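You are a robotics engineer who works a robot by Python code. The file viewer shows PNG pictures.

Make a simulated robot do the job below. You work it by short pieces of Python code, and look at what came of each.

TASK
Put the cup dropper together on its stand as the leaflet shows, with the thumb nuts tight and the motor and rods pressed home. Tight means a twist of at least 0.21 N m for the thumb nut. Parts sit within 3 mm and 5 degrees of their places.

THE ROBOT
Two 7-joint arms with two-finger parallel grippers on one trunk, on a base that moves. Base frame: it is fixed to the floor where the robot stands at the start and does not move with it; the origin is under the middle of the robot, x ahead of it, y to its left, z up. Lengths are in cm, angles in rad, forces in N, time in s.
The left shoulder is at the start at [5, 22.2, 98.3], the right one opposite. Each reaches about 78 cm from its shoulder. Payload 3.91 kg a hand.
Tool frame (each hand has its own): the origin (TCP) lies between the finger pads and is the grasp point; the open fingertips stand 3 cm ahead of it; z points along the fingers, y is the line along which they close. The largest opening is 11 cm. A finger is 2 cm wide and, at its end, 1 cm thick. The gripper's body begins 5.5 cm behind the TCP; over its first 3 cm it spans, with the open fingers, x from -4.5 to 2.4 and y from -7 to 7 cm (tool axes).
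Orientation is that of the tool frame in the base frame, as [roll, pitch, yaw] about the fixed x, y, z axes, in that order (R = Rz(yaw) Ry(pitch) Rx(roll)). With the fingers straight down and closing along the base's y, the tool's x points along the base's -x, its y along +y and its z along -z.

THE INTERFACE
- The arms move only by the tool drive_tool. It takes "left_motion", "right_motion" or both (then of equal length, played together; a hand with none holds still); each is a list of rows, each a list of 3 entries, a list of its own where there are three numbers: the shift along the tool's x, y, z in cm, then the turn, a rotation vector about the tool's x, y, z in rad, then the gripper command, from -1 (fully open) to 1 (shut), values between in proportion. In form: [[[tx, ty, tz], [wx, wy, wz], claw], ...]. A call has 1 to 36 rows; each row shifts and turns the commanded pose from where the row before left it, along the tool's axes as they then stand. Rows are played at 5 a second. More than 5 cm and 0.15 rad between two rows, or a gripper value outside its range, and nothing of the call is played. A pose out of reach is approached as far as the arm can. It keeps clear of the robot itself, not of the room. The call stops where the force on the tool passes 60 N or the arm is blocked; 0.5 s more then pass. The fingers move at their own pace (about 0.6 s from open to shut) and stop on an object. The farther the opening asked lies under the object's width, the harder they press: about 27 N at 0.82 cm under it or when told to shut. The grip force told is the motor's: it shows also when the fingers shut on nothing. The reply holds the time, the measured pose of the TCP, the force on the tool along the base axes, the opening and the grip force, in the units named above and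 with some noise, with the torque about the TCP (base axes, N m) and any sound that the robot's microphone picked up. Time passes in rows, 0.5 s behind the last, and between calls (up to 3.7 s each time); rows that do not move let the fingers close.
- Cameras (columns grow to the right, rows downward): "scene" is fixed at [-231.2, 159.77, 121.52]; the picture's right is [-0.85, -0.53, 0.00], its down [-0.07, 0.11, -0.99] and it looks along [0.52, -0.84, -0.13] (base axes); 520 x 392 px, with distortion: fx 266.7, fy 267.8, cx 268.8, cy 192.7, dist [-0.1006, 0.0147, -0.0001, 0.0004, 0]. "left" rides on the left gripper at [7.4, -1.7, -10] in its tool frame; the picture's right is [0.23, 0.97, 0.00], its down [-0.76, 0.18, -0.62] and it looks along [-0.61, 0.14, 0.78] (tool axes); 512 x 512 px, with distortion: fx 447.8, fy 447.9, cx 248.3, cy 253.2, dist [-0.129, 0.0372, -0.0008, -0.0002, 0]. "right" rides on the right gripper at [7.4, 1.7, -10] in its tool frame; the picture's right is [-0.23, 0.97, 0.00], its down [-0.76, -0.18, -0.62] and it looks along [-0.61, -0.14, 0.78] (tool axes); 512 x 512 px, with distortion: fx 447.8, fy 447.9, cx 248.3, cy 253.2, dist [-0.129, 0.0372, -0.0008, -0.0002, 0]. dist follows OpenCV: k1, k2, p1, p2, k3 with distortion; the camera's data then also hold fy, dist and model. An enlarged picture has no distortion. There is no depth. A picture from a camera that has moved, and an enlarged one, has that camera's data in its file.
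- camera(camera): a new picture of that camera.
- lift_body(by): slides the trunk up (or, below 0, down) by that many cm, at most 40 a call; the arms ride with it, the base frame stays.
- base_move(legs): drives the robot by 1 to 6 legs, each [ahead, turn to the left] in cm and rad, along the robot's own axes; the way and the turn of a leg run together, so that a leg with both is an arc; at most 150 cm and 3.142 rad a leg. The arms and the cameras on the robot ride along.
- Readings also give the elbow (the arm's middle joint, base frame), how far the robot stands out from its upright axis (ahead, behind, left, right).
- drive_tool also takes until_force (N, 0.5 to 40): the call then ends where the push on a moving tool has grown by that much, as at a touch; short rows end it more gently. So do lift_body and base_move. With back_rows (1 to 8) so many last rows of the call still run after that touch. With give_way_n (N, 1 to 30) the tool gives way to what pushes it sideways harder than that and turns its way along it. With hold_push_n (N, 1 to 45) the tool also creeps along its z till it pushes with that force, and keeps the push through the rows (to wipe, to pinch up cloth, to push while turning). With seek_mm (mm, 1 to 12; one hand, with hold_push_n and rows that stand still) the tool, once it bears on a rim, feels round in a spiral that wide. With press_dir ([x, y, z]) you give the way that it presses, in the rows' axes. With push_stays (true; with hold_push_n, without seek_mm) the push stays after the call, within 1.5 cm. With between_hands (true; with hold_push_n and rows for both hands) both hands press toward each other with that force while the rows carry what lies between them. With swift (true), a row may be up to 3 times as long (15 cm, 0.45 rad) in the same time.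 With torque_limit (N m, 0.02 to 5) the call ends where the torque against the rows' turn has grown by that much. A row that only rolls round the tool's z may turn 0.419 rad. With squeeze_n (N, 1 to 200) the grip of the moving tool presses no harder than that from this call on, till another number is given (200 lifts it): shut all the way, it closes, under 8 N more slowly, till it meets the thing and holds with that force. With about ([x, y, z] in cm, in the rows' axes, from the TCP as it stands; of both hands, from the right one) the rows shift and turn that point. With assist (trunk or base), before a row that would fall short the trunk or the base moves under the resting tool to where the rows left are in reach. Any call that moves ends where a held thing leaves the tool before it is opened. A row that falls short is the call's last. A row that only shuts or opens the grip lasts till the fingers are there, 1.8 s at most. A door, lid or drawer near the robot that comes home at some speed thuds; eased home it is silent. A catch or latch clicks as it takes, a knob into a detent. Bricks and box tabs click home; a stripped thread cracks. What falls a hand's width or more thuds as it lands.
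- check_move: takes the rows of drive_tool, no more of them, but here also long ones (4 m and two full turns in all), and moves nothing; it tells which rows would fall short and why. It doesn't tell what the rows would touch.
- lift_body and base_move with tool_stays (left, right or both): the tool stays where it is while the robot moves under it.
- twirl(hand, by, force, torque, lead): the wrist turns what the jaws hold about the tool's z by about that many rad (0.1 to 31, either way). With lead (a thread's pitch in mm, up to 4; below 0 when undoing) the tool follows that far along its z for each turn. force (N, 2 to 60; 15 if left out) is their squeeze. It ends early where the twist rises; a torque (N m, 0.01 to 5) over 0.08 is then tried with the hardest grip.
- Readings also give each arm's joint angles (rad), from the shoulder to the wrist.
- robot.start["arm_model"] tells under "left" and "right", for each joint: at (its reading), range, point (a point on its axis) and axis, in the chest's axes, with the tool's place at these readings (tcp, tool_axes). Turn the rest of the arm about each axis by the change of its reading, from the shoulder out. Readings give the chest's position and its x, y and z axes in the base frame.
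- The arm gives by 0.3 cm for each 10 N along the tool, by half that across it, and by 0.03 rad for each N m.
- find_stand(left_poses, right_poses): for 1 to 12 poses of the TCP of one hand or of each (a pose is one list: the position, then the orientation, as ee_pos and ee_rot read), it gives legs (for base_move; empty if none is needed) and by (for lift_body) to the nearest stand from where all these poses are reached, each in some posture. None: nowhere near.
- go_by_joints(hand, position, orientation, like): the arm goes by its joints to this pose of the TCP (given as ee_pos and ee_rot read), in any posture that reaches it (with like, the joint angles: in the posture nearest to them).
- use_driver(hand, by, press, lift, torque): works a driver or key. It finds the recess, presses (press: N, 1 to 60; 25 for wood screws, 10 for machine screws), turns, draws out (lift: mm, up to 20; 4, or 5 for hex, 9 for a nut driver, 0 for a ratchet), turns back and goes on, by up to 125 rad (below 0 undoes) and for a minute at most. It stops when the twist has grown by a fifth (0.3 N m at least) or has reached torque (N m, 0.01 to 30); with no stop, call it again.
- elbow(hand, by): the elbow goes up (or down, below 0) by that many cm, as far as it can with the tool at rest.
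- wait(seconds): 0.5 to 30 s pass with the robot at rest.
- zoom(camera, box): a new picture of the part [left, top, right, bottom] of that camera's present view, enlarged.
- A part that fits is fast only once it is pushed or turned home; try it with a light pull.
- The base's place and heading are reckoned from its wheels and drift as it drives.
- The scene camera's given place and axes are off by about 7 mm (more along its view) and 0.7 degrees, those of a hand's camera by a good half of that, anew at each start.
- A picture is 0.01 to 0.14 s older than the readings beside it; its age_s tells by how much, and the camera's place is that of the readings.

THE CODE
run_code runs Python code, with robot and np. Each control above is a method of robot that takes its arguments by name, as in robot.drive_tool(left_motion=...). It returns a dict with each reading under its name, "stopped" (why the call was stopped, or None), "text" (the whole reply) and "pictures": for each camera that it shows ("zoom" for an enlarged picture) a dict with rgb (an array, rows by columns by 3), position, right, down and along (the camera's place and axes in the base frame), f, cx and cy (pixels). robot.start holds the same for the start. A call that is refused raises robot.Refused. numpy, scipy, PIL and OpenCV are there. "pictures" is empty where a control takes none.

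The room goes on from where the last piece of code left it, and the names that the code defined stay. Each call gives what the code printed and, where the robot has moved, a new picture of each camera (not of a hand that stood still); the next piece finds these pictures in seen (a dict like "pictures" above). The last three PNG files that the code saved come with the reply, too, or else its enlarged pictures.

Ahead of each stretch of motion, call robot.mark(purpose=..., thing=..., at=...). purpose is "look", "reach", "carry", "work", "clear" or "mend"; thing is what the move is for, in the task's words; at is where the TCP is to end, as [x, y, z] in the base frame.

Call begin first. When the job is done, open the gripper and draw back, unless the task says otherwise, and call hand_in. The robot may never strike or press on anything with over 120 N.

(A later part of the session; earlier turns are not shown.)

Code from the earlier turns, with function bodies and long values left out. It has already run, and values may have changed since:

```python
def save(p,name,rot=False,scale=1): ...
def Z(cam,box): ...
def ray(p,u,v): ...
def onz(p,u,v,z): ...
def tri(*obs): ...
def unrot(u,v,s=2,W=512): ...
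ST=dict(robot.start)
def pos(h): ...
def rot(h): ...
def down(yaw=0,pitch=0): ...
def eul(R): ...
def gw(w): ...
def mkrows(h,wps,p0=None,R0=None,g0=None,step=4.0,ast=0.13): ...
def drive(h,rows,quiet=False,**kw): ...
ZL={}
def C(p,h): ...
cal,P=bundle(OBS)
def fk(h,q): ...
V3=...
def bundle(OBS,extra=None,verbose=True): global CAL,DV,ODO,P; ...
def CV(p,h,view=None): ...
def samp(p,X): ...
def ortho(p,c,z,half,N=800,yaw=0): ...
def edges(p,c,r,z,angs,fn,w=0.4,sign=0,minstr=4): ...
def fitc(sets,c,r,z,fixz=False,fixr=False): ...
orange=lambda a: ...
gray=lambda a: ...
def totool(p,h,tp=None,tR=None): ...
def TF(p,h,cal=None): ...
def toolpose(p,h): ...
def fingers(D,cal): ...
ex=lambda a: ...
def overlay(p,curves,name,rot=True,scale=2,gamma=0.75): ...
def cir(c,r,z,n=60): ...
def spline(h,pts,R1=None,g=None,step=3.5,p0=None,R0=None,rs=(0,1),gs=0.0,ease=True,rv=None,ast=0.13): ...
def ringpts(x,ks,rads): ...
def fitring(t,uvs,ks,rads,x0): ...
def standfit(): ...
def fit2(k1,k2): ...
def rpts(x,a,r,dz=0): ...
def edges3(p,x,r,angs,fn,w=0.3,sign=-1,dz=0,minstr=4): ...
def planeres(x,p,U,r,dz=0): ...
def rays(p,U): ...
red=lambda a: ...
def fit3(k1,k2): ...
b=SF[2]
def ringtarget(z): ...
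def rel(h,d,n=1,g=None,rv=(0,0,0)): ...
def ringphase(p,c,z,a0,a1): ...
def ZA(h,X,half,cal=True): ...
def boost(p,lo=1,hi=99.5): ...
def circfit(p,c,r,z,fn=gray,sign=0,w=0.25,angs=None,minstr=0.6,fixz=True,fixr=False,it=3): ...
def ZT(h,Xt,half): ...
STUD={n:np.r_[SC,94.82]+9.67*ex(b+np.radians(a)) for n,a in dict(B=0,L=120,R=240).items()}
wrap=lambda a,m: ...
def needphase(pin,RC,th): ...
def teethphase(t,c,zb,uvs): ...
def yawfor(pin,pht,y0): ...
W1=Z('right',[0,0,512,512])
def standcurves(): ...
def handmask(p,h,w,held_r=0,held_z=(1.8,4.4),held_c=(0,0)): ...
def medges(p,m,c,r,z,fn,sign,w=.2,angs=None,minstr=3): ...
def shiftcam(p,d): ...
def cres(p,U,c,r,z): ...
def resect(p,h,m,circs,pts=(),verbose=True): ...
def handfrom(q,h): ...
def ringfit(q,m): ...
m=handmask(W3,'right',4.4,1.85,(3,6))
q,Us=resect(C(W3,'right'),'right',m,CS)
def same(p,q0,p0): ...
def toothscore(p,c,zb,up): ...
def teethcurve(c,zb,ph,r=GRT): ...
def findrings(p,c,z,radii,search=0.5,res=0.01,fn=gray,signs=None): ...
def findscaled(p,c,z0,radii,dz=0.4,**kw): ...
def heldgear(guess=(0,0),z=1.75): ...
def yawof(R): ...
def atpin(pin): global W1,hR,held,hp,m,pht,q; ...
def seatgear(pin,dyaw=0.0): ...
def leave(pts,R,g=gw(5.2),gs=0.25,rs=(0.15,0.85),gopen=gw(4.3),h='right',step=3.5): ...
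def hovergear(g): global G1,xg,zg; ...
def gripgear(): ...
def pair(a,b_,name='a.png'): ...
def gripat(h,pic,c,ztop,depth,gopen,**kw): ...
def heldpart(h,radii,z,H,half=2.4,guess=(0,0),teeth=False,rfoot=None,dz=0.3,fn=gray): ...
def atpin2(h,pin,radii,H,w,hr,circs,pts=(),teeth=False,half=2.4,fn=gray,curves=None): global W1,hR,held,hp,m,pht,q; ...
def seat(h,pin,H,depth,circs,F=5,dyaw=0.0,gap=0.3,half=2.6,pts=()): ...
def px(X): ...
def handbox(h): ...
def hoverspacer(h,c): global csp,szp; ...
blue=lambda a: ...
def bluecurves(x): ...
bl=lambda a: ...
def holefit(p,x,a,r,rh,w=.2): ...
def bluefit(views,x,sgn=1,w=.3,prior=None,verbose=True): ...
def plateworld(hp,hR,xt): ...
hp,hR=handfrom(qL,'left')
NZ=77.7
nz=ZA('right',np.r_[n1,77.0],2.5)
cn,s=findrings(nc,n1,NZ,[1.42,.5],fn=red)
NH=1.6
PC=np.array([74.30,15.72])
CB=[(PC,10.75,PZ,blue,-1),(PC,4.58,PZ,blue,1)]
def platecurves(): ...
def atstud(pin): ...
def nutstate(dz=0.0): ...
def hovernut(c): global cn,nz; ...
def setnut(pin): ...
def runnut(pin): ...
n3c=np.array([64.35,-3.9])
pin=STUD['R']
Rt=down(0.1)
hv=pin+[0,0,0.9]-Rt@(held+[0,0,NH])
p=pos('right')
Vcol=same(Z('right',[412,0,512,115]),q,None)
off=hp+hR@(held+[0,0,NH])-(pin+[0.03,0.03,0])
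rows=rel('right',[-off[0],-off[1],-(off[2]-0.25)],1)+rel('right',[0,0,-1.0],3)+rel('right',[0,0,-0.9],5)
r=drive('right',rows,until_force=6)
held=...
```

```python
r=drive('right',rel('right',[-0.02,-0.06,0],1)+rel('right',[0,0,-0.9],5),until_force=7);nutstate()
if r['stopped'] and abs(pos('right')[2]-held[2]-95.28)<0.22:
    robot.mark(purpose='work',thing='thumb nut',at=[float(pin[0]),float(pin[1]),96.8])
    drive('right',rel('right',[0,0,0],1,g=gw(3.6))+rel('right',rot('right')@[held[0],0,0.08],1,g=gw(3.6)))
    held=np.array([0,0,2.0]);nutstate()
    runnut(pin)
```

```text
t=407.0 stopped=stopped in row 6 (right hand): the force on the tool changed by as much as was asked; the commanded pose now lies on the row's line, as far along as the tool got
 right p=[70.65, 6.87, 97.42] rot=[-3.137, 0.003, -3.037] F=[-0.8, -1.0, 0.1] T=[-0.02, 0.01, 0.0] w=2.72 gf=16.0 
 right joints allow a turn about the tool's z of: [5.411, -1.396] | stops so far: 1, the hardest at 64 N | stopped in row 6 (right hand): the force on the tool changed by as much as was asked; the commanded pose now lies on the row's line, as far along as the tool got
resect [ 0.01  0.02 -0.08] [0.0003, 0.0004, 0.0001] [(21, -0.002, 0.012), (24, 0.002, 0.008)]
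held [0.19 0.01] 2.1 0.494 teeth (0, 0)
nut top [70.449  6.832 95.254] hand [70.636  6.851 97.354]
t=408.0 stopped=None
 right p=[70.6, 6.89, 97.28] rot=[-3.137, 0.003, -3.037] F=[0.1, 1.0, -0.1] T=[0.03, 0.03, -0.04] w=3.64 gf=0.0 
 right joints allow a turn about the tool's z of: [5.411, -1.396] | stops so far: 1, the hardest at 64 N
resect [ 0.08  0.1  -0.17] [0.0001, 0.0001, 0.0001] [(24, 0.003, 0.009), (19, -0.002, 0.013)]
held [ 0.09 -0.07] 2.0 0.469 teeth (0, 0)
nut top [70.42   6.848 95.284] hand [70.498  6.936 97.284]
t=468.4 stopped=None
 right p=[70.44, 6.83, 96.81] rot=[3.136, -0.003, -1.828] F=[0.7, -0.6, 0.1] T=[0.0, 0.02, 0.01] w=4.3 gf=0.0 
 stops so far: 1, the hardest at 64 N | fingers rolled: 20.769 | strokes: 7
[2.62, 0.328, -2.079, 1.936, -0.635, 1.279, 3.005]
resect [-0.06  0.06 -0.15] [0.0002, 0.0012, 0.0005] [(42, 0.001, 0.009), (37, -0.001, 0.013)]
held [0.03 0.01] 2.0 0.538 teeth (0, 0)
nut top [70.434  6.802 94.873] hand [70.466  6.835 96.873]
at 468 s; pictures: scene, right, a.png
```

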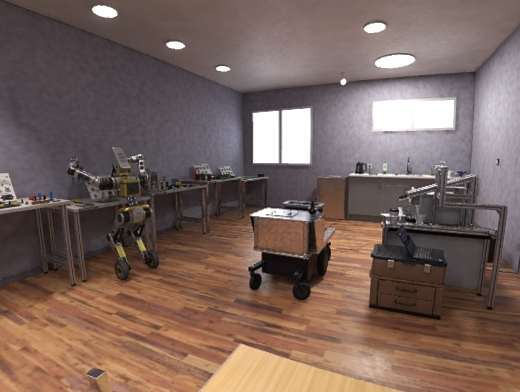

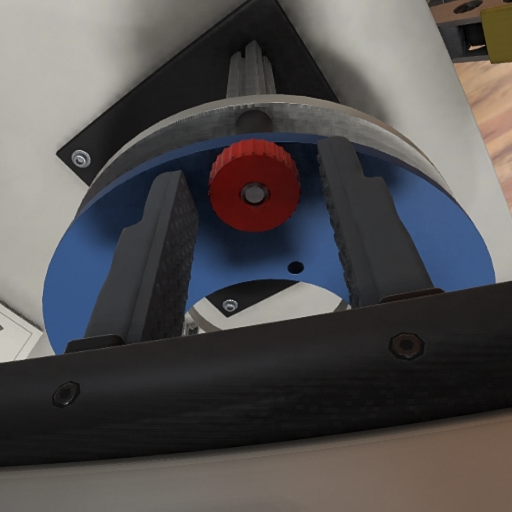

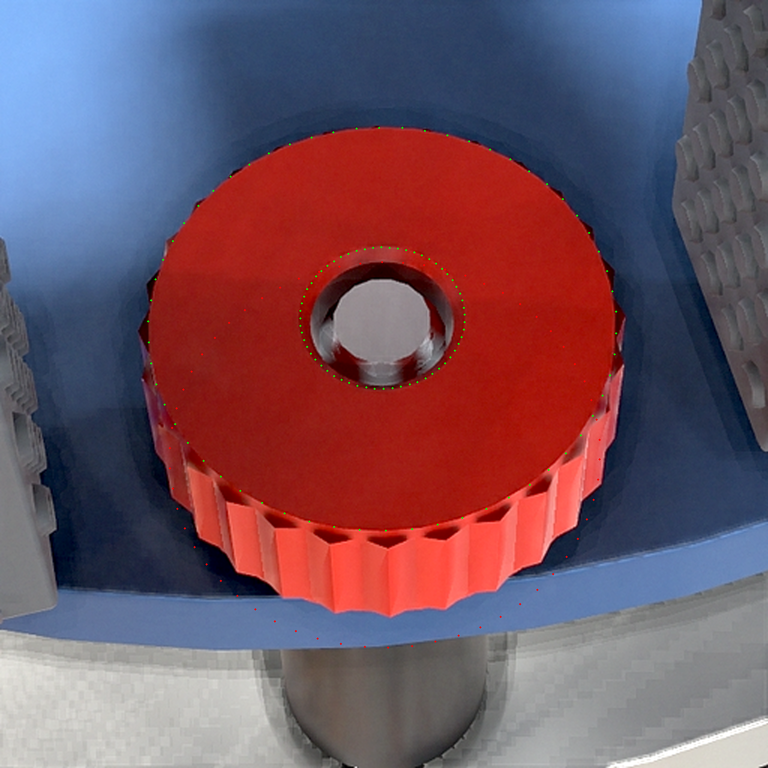

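```python
runnut(pin)
```

```text
t=511.8 stopped=the twist at the wrist rose to the torque asked for
 right p=[70.51, 6.79, 96.7] rot=[-3.14, 0.002, 0.745] F=[-1.3, 0.7, -0.9] T=[0.03, -0.01, -0.03] w=4.29 gf=0.0 
 stops so far: 1, the hardest at 64 N | fingers rolled: 6.859 | strokes: 5 | stopped: the twist at the wrist rose to the torque asked for
[2.059, 0.44, -1.475, 1.939, -1.042, 1.682, 0.796]
resect [-0.95  0.1   0.31] [0.0011, -0.0539, 0.0001] [(21, 0.003, 0.012), (45, -0.006, 0.032)]
held [0.02  0.023] 1.9 0.62 teeth (0, 0)
nut top [70.136  6.929 94.866] hand [70.01   6.93  96.762]
at 512 s; pictures: scene, right, a.png
```

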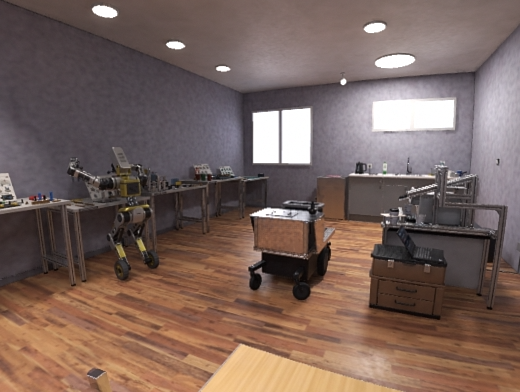

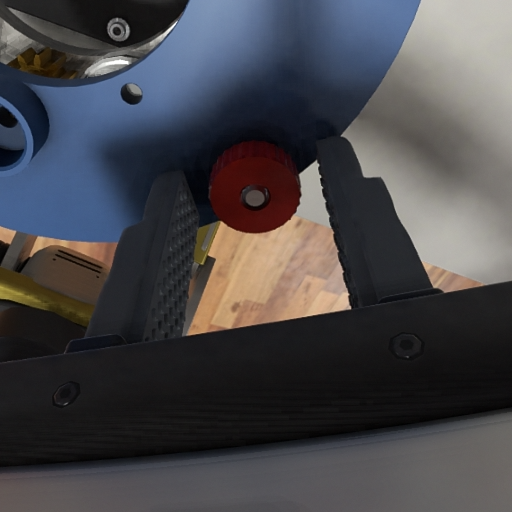

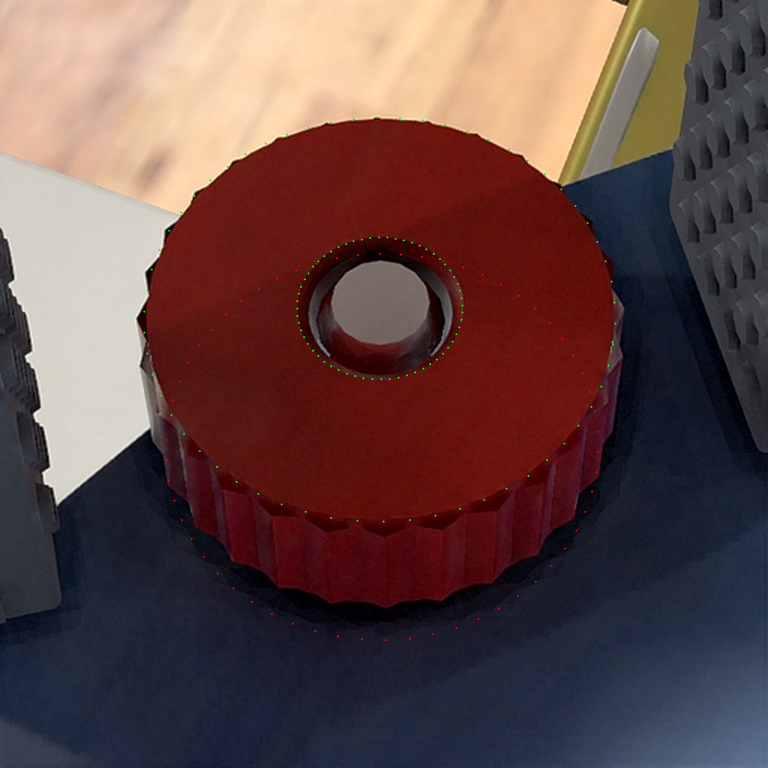

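```python
pR=CV(ZL['R_rods'],'right','R1');pM=CV(V3['Rm'],'right','R3')
mo=P['motor']
def zat(p,uv,xy):
    o,d=ray(p,*unrot(*uv));t=((np.array(xy[:2])-o[:2])@d[:2])/(d[:2]@d[:2]);return (o+d*t).round(2)
print('motor',mo)
print('rack corner',tri((pR,*unrot(258,768)),(pM,*unrot(600,530))),tri((pR,*unrot(270,823)),(pM,*unrot(578,632))))
az=np.arctan2(*(mo[:2]-pM['position'][:2])[::-1]);near=mo-1.15*ex(az)
print('motor foot',zat(pM,(775,526),near),'band',zat(pM,(795,431),near),'width',np.linalg.norm(onz(pM,*unrot(762,210),mo[2])-onz(pM,*unrot(911,235),mo[2])))
for zr in(78.4,78.6):
  for base,sh,tip in(((474,710),(440,437),(436,401)),((627,691),(605,417),(603,380)),((779,672),(769,398),(769,361)),((931,653),(933,378),(934,341))):
    B=onz(pR,*unrot(*base),zr);print(zr,B,zat(pR,sh,B),zat(pR,tip,B))
print('rod width',np.linalg.norm(onz(pR,*unrot(610,691),78.5)-onz(pR,*unrot(643,689),78.5)))
pc=Vcol
for z in(94.4,94.5,94.6,94.7): print(z,circfit(pc,PC+5.98*ex(b+np.pi)[:2],1.45,z,fn=bl,sign=-1,w=.15)[0])
```

```text
motor [96.128  0.816 84.167]
rack corner (array([93.469,  2.776, 79.117]), [0.003, 0.003]) (array([93.983,  2.886, 76.057]), [0.003, 0.003])
motor foot [95.02  0.41 78.77] band [95.01  0.49 80.88] width 2.130693703325594
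78.4 [97.121 -4.812 78.4  ] [97.13 -4.85 90.4 ] [97.13 -4.87 91.84]
78.4 [ 97.817 -10.607  78.4  ] [ 97.82 -10.61  90.42] [ 97.82 -10.64  91.89]
78.4 [ 98.52  -16.398  78.4  ] [ 98.52 -16.37  90.39] [ 98.52 -16.41  91.86]
78.4 [ 99.227 -22.224  78.4  ] [ 99.24 -22.17  90.4 ] [ 99.23 -22.18  91.87]
78.6 [96.867 -4.848 78.6  ] [96.87 -4.89 90.55] [96.88 -4.91 91.98]
78.6 [ 97.56  -10.618  78.6  ] [ 97.56 -10.62  90.56] [ 97.56 -10.65  92.04]
78.6 [ 98.26  -16.384  78.6  ] [ 98.26 -16.35  90.54] [ 98.26 -16.4   92.01]
78.6 [ 98.964 -22.185  78.6  ] [ 98.97 -22.13  90.55] [ 98.97 -22.15  92.01]
rod width 1.2510207733232028
94.4 [68.415 15.095  1.453 94.4  ]
94.5 [68.381 15.047  1.444 94.5  ]
94.6 [68.346 14.999  1.435 94.6  ]
94.7 [68.311 14.95   1.425 94.7  ]
at 512 s; pictures: none, as the robot has not moved
```

```python
p=pos('right');ym=b-np.pi/2
robot.mark(purpose='reach',thing='motor',at=[96.1,0.85,85.3])
rows=spline('right',[p+[0,0,3],[77,4.5,101],[90,2,99.5],[95.6,1.2,94],[96.1,1.0,89.3]],down(ym),rs=(0.1,.7),g=gw(4.2),gs=.2,step=3.4)
print(len(rows),robot.check_move(right_motion=rows)['text'])
r=drive('right',rows)
mz=ZA('right',mo-[0,0,2],4.0);mc=C(mz,'right');cm,s=findrings(mc,mo,mo[2],[1.0],search=.6,signs=[1]);print(cm,s,toolpose(mz,'right')[0])
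_=overlay(boost(mc),[(cir(cm,1.0,mo[2]),(0,255,0)),(cir(cm,1.07,78.7),(255,0,0)),(cir([96.8,-4.94],.6,78.7),(255,0,0))],'a.png',gamma=1)
```

```text
14 every row is in reach
t=515.0 stopped=None
 right p=[95.92, 1.0, 89.18] rot=[3.142, -0.001, 1.69] F=[-0.1, -0.7, 0.1] T=[0.01, 0.02, 0.02] w=4.29 gf=0.0 
 right joints allow a turn about the tool's z of: [4.014, -1.92] | stops so far: 1, the hardest at 64 N
[96.198  0.756] 0.613 [96.008  0.968 89.309]
at 515 s; pictures: scene, right, a.png
```

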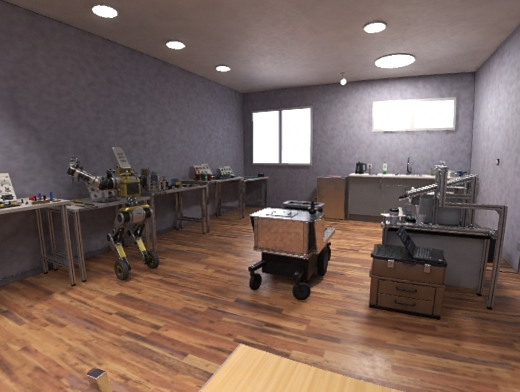

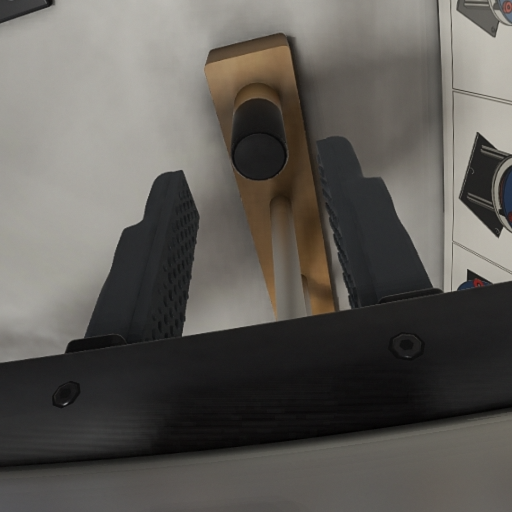

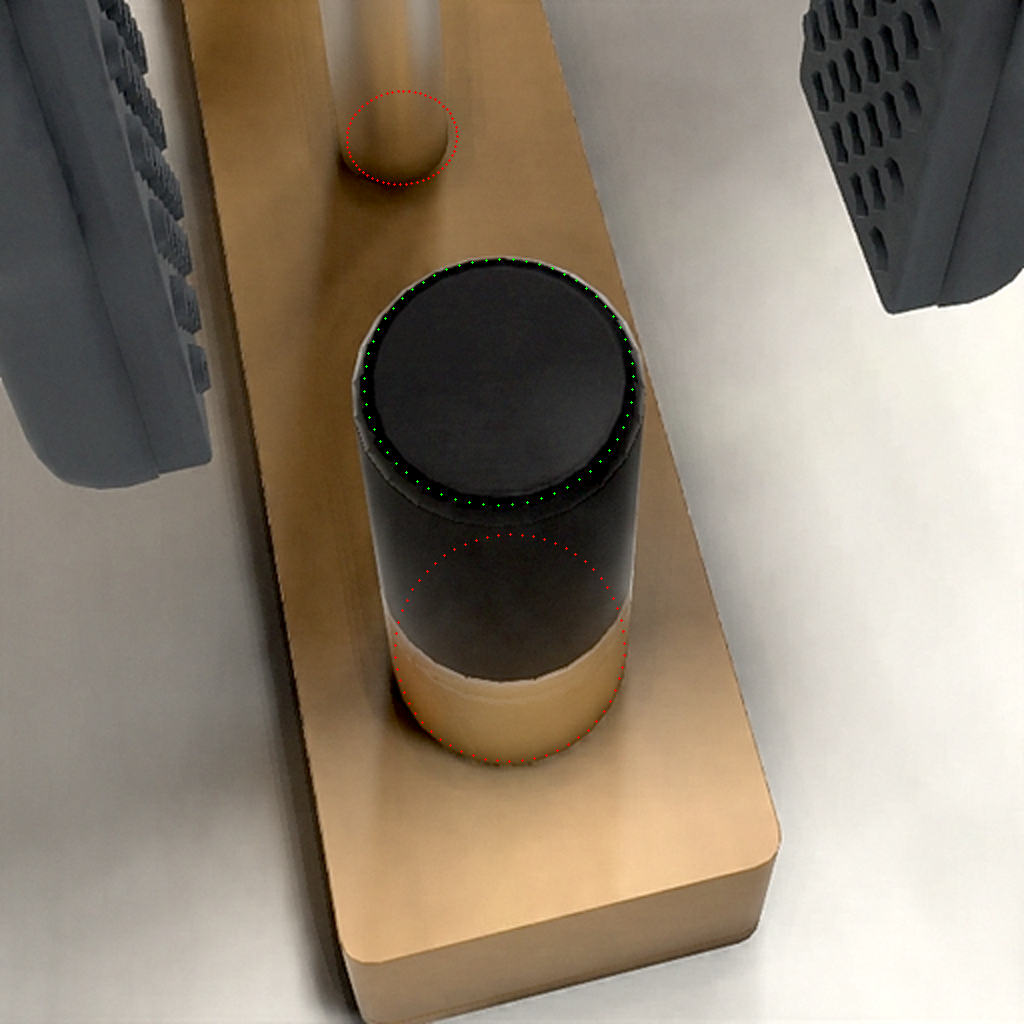

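```python
tp,tR=toolpose(mz,'right');tp[2]=(tp[2]+pos('right')[2])/2
cm,s=findrings(mc,cm,mo[2],[0.94],search=.2);print(cm)
d=np.r_[cm,mo[2]]-(tp+tR@[-0.05,0,1.1]);print(d)
rows=rel('right',[d[0],d[1],-1.2],1,g=gw(3.6))+rel('right',[0,0,d[2]+1.2],4,g=gw(3.6))
r=drive('right',rows,until_force=5)
if r['stopped'] is None:
    r=drive('right',rel('right',[0,0,0],1,g=1.0),squeeze_n=200)
    held,_,im0=heldpart('right',[.94],1.1,5.45,half=3.2,dz=0,rfoot=1.07)
    robot.mark(purpose='carry',thing='motor',at=[68.3,15.0,99.7])
    r=drive('right',rel('right',[0,0,0.6],1)+rel('right',[0,0,3.4],3),until_force=12)
    held,_,im=heldpart('right',[.94],1.1,5.45,half=3.2,dz=0,rfoot=1.07);pair(im0,im)
    save(Z('scene',[100,180,130,203]),'b.png',False,2)
```

```text
[96.198  0.756]
[ 0.183 -0.164 -3.978]
t=517.0 stopped=None
 right p=[96.25, 0.91, 85.29] rot=[3.142, -0.001, 1.69] F=[0.2, -0.2, 0.9] T=[-0.01, -0.05, -0.01] w=3.57 gf=0.0 
 right joints allow a turn about the tool's z of: [4.014, -1.92] | stops so far: 1, the hardest at 64 N
t=517.6 stopped=None
 right p=[96.26, 0.91, 85.29] rot=[3.142, -0.001, 1.69] F=[-0.1, 0.7, -0.2] T=[0.02, -0.02, -0.05] w=2.09 gf=27.0 
 right joints allow a turn about the tool's z of: [4.014, -1.92] | stops so far: 1, the hardest at 64 N
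held [-0.06  0.03] 1.1 0.371 teeth (0, 0)
t=519.6 stopped=None
 right p=[96.21, 0.73, 89.29] rot=[3.142, -0.001, 1.69] F=[0.1, 0.7, -0.2] T=[-0.01, -0.02, 0.01] w=2.09 gf=27.4 
 right joints allow a turn about the tool's z of: [4.014, -1.92] | stops so far: 1, the hardest at 64 N
held [-0.06  0.03] 1.1 0.404 teeth (0, 0)
at 520 s; pictures: scene, right, a.png, b.png
```

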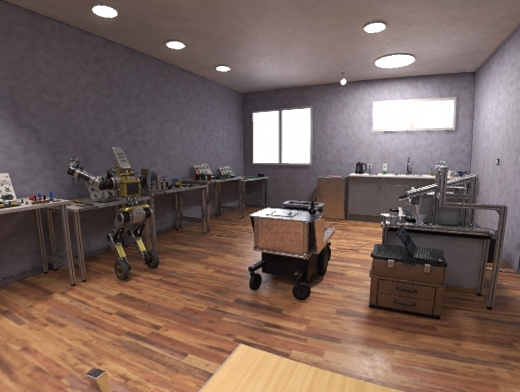

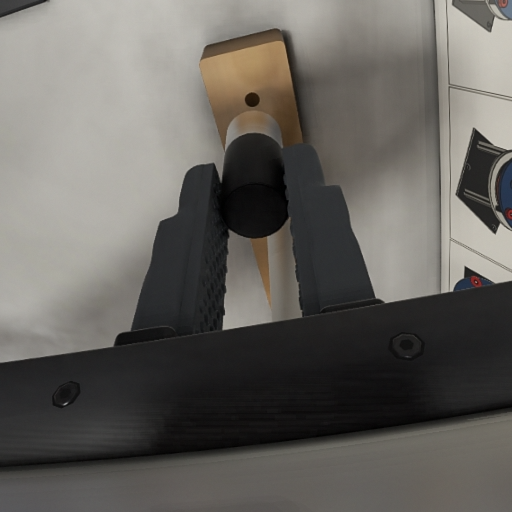

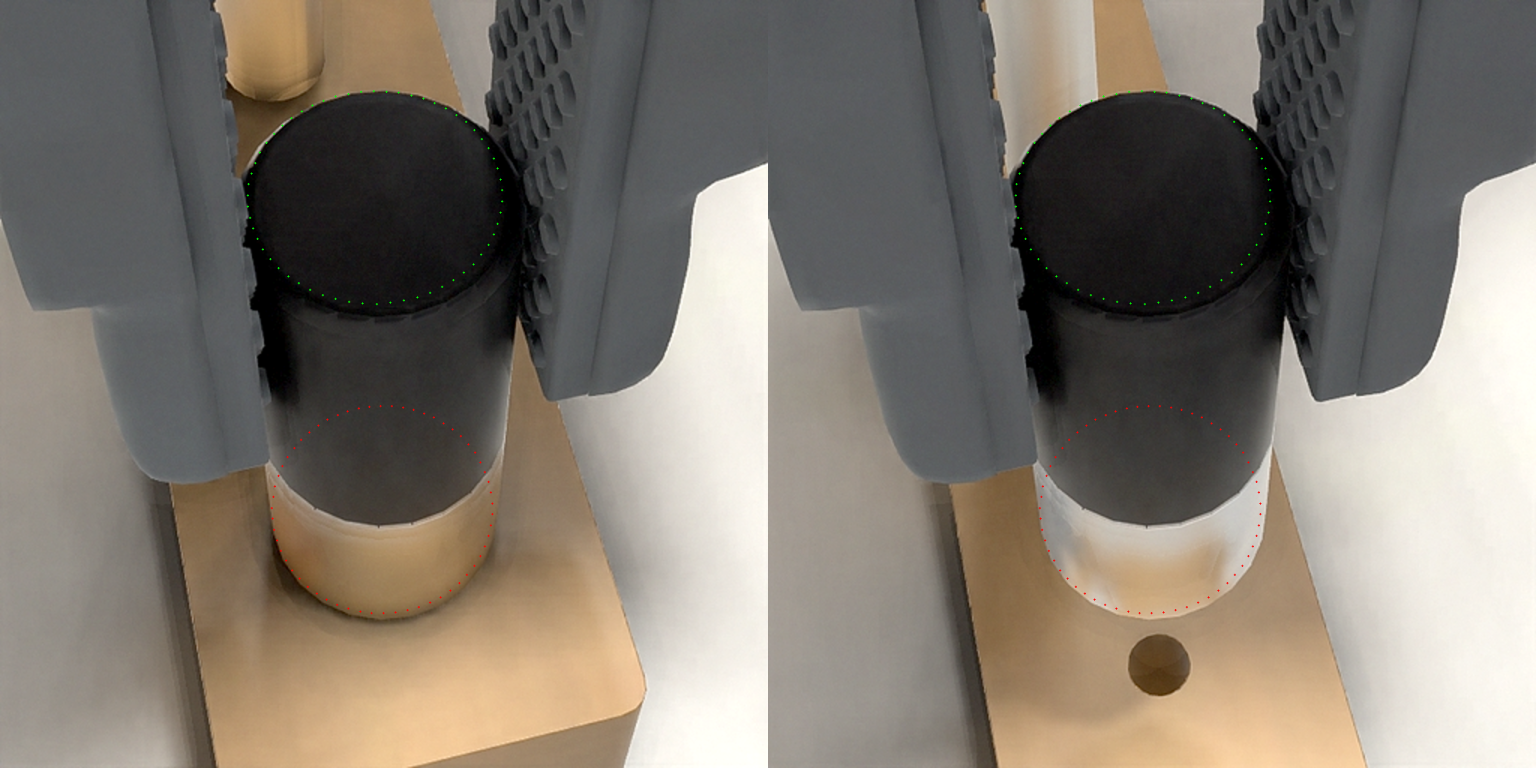

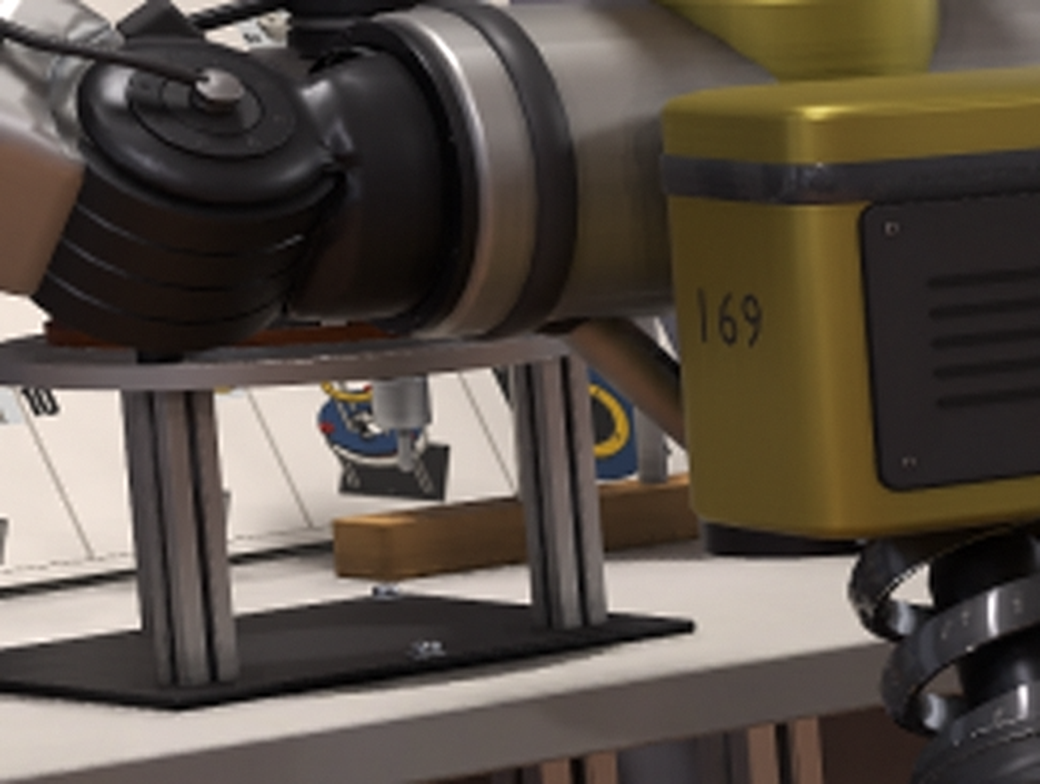

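```python
def footfit(h,zf,r,guess,half=2.0,w=.2):
    Hh=ZT(h,[0,0,zf],half);t=TF(Hh,h);az=np.arctan2(t['position'][1],t['position'][0])
    x,e,n=circfit(t,guess,r,zf,w=w,angs=az+np.radians(np.arange(-80,81,4.)),minstr=1.0);print('foot',x,e,n);return x,t
xf,t=footfit('right',6.55,1.1,[-.03,0])
held=np.array([xf[0],xf[1],1.1]);MH=5.45
col=np.r_[PC+5.98*ex(b+np.pi)[:2],94.6];print(col)
Rt=down(-0.9);hv=col+[0,0,2.5]-Rt@(held+[0,0,MH]);p=pos('right')
rows=spline('right',[p+[0,0.3,3],[94,2.5,99],[86,6.5,105.3],[74,12.5,106],hv+[0.8,-0.4,1.3],hv],Rt,rs=(0.25,0.9),step=3.5)
print(len(rows),robot.check_move(right_motion=rows)['text'])
r=drive('right',rows)
def overtarget(tg,H,w,hr,rr_,zz_half=2.5):
    global hp,hR,q,m,W1
    W1=Z('right',[0,0,512,512]);m=handmask(W1,'right',w,hr,(held[2],held[2]+H));q,Us=resect(C(W1,'right'),'right',m,CB);hp,hR=handfrom(q,'right')
    print('reading',pos('right'),ST['right_ee_rot'],'fit',hp,np.round(eul(hR),4),'foot - target',hp+hR@(held+[0,0,H])-tg)
    zz=same(ZT('right',hR.T@(tg-hp),zz_half),q,None)
    pair(overlay(boost(zz),[(cir(tg,r_,tg[2],40),(0,255,0)) for r_ in rr_],None,gamma=1),overlay(q,platecurves(),None));return zz
zz=overtarget(col,MH,2.1,1.2,[1.44,1.24])
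print(findrings(zz,col,94.6,[1.44,1.24],fn=bl,search=.3))
```

```text
foot [-0.027  0.014  1.091  6.55 ] 0.002 41
[68.363 15.    94.6  ]
14 every row is in reach
t=522.9 stopped=None
 right p=[68.16, 15.18, 103.59] rot=[3.14, 0.005, 2.24] F=[-0.3, 0.3, -0.9] T=[0.01, -0.02, -0.01] w=2.09 gf=26.9 
 right joints allow a turn about the tool's z of: [4.363, -2.443] | stops so far: 1, the hardest at 64 N
resect [ 0.17 -0.03 -0.07] [-0.0009, -0.0007, 0.0] [(52, -0.006, 0.02), (113, 0.005, 0.015)]
reading [ 68.16  15.18 103.59] [3.14, 0.005, 2.24] fit [ 68.286  15.122 103.574] [3.14  0.005 2.238] foot - target [-0.021  0.091  2.424]
(array([68.363, 15.01 ]), 0.393)
at 523 s; pictures: scene, right, a.png
```

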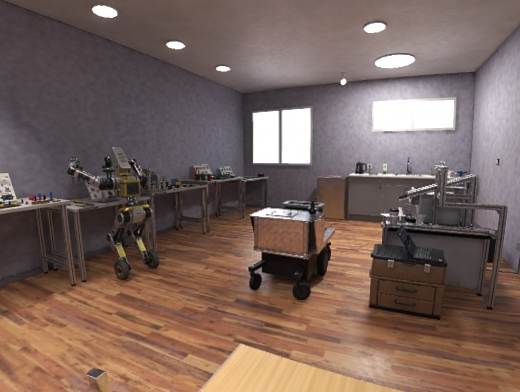

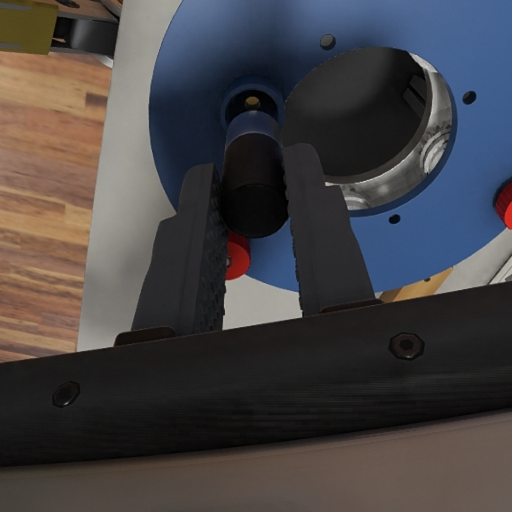

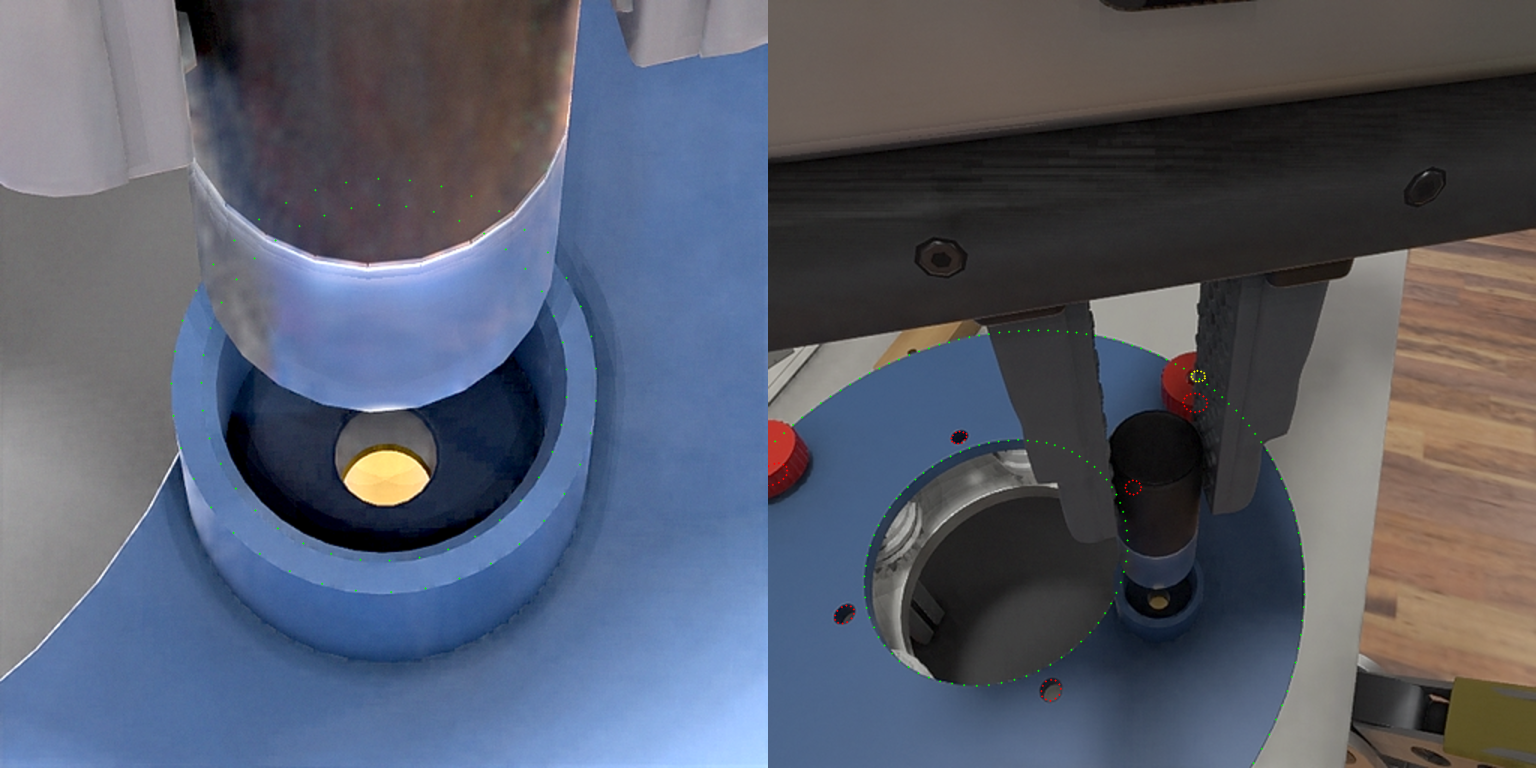

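```python
rows=rel('right',[0.02,-0.085,-1.0],1)+rel('right',[0,0,-1.0],1)+rel('right',[0,0,-2.4],8)
r=drive('right',rows,until_force=8)
zz=overtarget(col,MH,2.1,1.2,[1.44]);xf,t=footfit('right',4.4,1.09,[-.03,0])
```

```text
t=525.9 stopped=stopped in row 10 (right hand): the force on the tool changed by as much as was asked; the commanded pose now lies on the row's line, as far along as the tool got
 right p=[68.31, 14.96, 99.83] rot=[3.14, 0.003, 2.238] F=[-0.4, -0.1, 0.6] T=[0.0, 0.03, -0.01] w=2.09 gf=26.6 
 right joints allow a turn about the tool's z of: [4.363, -2.443] | heard: snap | stops so far: 1, the hardest at 64 N | stopped in row 10 (right hand): the force on the tool changed by as much as was asked; the commanded pose now lies on the row's line, as far along as the tool got
resect [ 0.16 -0.12 -0.16] [0.0006, -0.0, -0.0001] [(23, -0.0, 0.01), (112, 0.0, 0.008)]
reading [68.31 14.96 99.83] [3.14, 0.003, 2.238] fit [68.371 15.017 99.859] [-3.141 -0.     2.236] foot - target [ 0.034  0.004 -1.292]
foot [0.045 0.004 1.073 4.4  ] 0.004 41
at 526 s; pictures: scene, right, a.png
```

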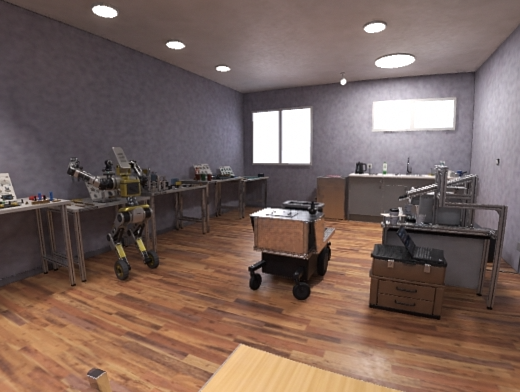

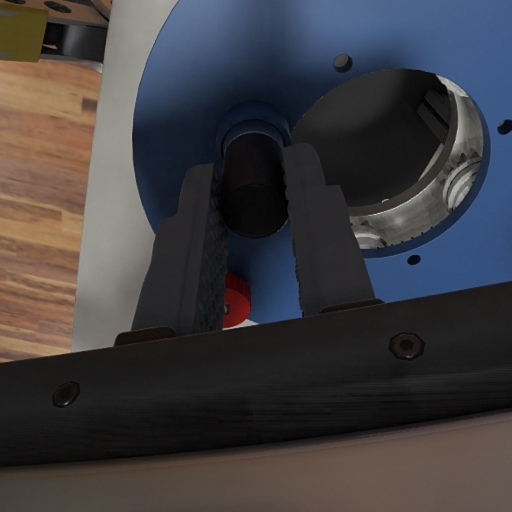

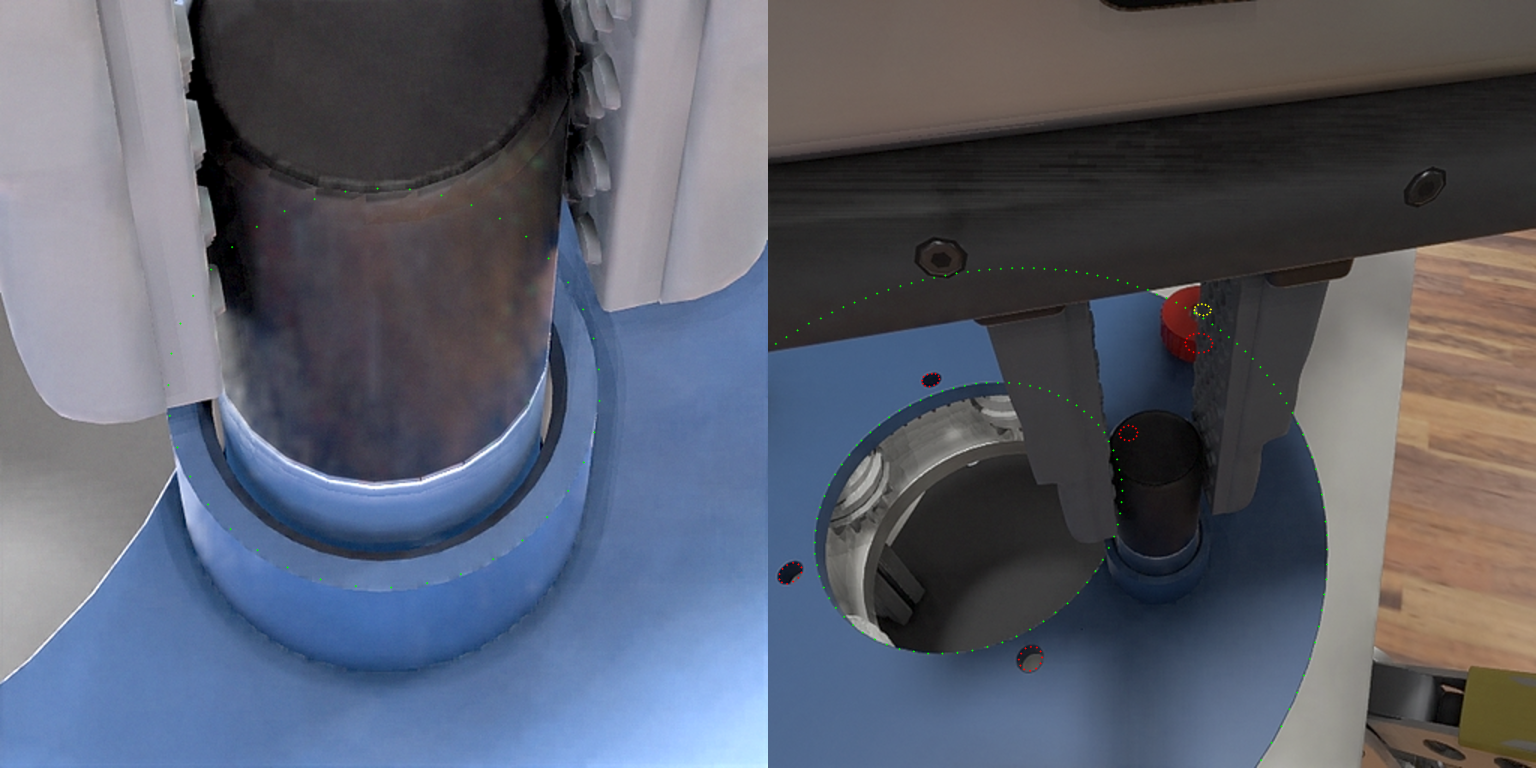

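```python
robot.mark(purpose='work',thing='motor',at=[68.35,15.0,99.7])
r=drive('right',rel('right',[0,0,-1.2],8),until_force=20)
zz=overtarget(col,MH,2.1,1.2,[1.44])
r=drive('right',rel('right',[0,0,0.45],5),until_force=4)
W=Z('right',[0,0,512,512]);q2,_=resect(C(W,'right'),'right',m,CB);print(handfrom(q2,'right')[0])
```

```text
t=528.0 stopped=stopped in row 8 (right hand): the force on the tool changed by as much as was asked; the commanded pose now lies on the row's line, as far along as the tool got
 right p=[68.31, 14.97, 99.83] rot=[3.14, 0.003, 2.24] F=[-3.7, -1.5, -0.5] T=[0.01, 0.05, -0.03] w=2.09 gf=27.0 
 right joints allow a turn about the tool's z of: [4.363, -2.443] | stops so far: 1, the hardest at 64 N | stopped in row 8 (right hand): the force on the tool changed by as much as was asked; the commanded pose now lies on the row's line, as far along as the tool got
resect [ 0.15 -0.11 -0.16] [0.0003, 0.0001, -0.0001] [(23, 0.001, 0.011), (112, 0.003, 0.008)]
reading [68.31 14.97 99.83] [3.14, 0.003, 2.24] fit [68.375 15.026 99.856] [-3.141  0.001  2.236] foot - target [ 0.04   0.005 -1.294]
t=529.2 stopped=stopped in row 3 (right hand): the force on the tool changed by as much as was asked; the commanded pose now lies on the row's line, as far along as the tool got
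 right p=[68.3, 14.96, 99.83] rot=[3.14, 0.003, 2.24] F=[0.1, -0.1, -0.4] T=[-0.02, 0.01, -0.01] w=2.09 gf=27.2 
 right joints allow a turn about the tool's z of: [4.363, -2.443] | stops so far: 1, the hardest at 64 N | stopped in row 3 (right hand): the force on the tool changed by as much as was asked; the commanded pose now lies on the row's line, as far along as the tool got
resect [ 0.15 -0.11 -0.16] [0.0004, 0.0001, -0.0001] [(23, 0.001, 0.012), (112, 0.003, 0.01)]
[68.371 15.02  99.856]
at 529 s; pictures: scene, a.png
```

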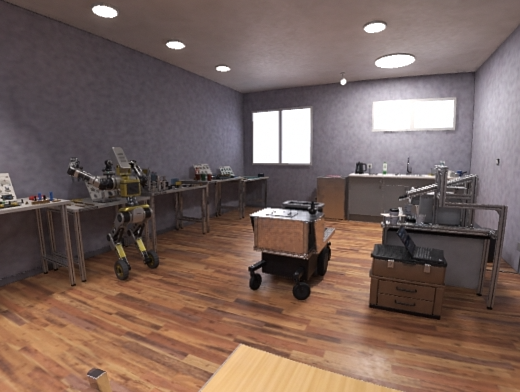

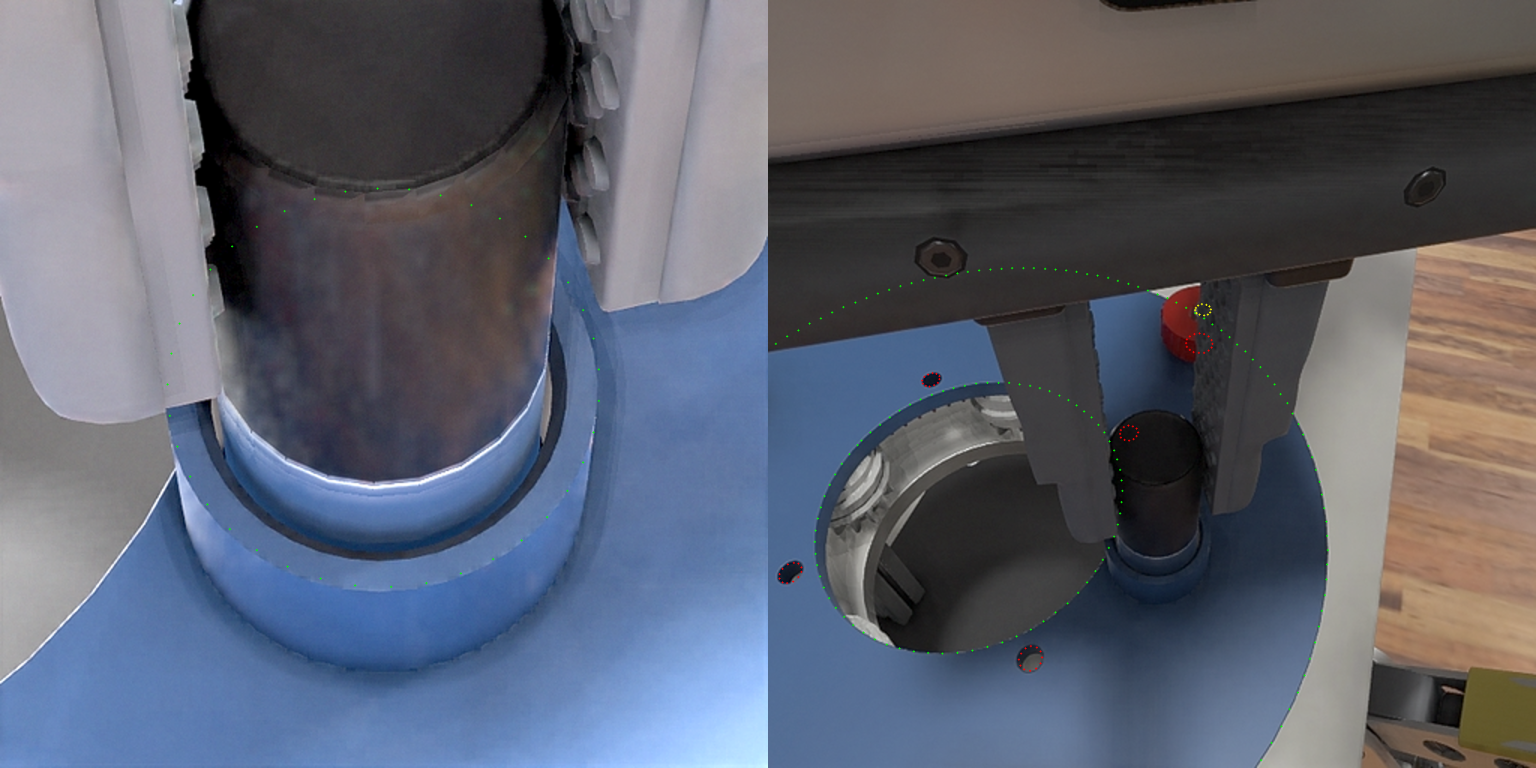

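```python
ROD=[np.array([96.88,-4.92])+k*5.8*ex(b-np.pi/2)[:2] for k in range(4)];RS=90.55
for k in range(4):
    rows=mkrows('right',[dict(p=[80,0,104],R=down(-0.5)),dict(p=np.r_[ROD[k],96]),dict(p=np.r_[ROD[k],90.0])])
    print(k,robot.check_move(right_motion=rows)['text'])
p=pos('right')
robot.mark(purpose='reach',thing='rod',at=[float(ROD[0][0]),float(ROD[0][1]),90.05])
leave([p+[0,0,3],p+[2,-1.5,5],[84,4,103.5],np.r_[ROD[0]+[-1.2,.8],99],np.r_[ROD[0],96]],down(-0.5),gopen=gw(3.2),g=gw(3.4),gs=.3)
def hoverrod(c):
    global rz,cr
    rz=ZA('right',np.r_[c,RS+.3],2.2);rc=C(rz,'right');cr,s=findrings(rc,c,RS,[0.57],search=.6);print('rod',cr,s,toolpose(rz,'right')[0])
    overlay(boost(rc),[(cir(cr,.6,RS,30),(0,255,0)),(cir(cr,.3,RS,16),(255,0,0)),(cir(cr,.1,RS+1.45,8),(255,0,0))],'a.png',gamma=1)
hoverrod(ROD[0])
```

```text
0 every row is in reach
1 every row is in reach
2 every row is in reach
3 right hand would fall short: row 13 (row 13: the arm is stretched; short by 0.4 cm and 0.0 rad; another posture of the arm reaches the last pose; with assist the robot looks for a place from which the rows are in reach)
t=532.7 stopped=None
 right p=[96.89, -4.8, 95.87] rot=[-3.136, -0.005, 2.645] F=[0.3, 0.7, 1.0] T=[0.04, -0.02, -0.01] w=3.38 gf=0.0 
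 right joints allow a turn about the tool's z of: [5.236, -0.698] | stops so far: 1, the hardest at 64 N
rod [96.92 -4.85] 0.603 [96.904 -4.766 95.917]
at 533 s; pictures: scene, right, a.png
```

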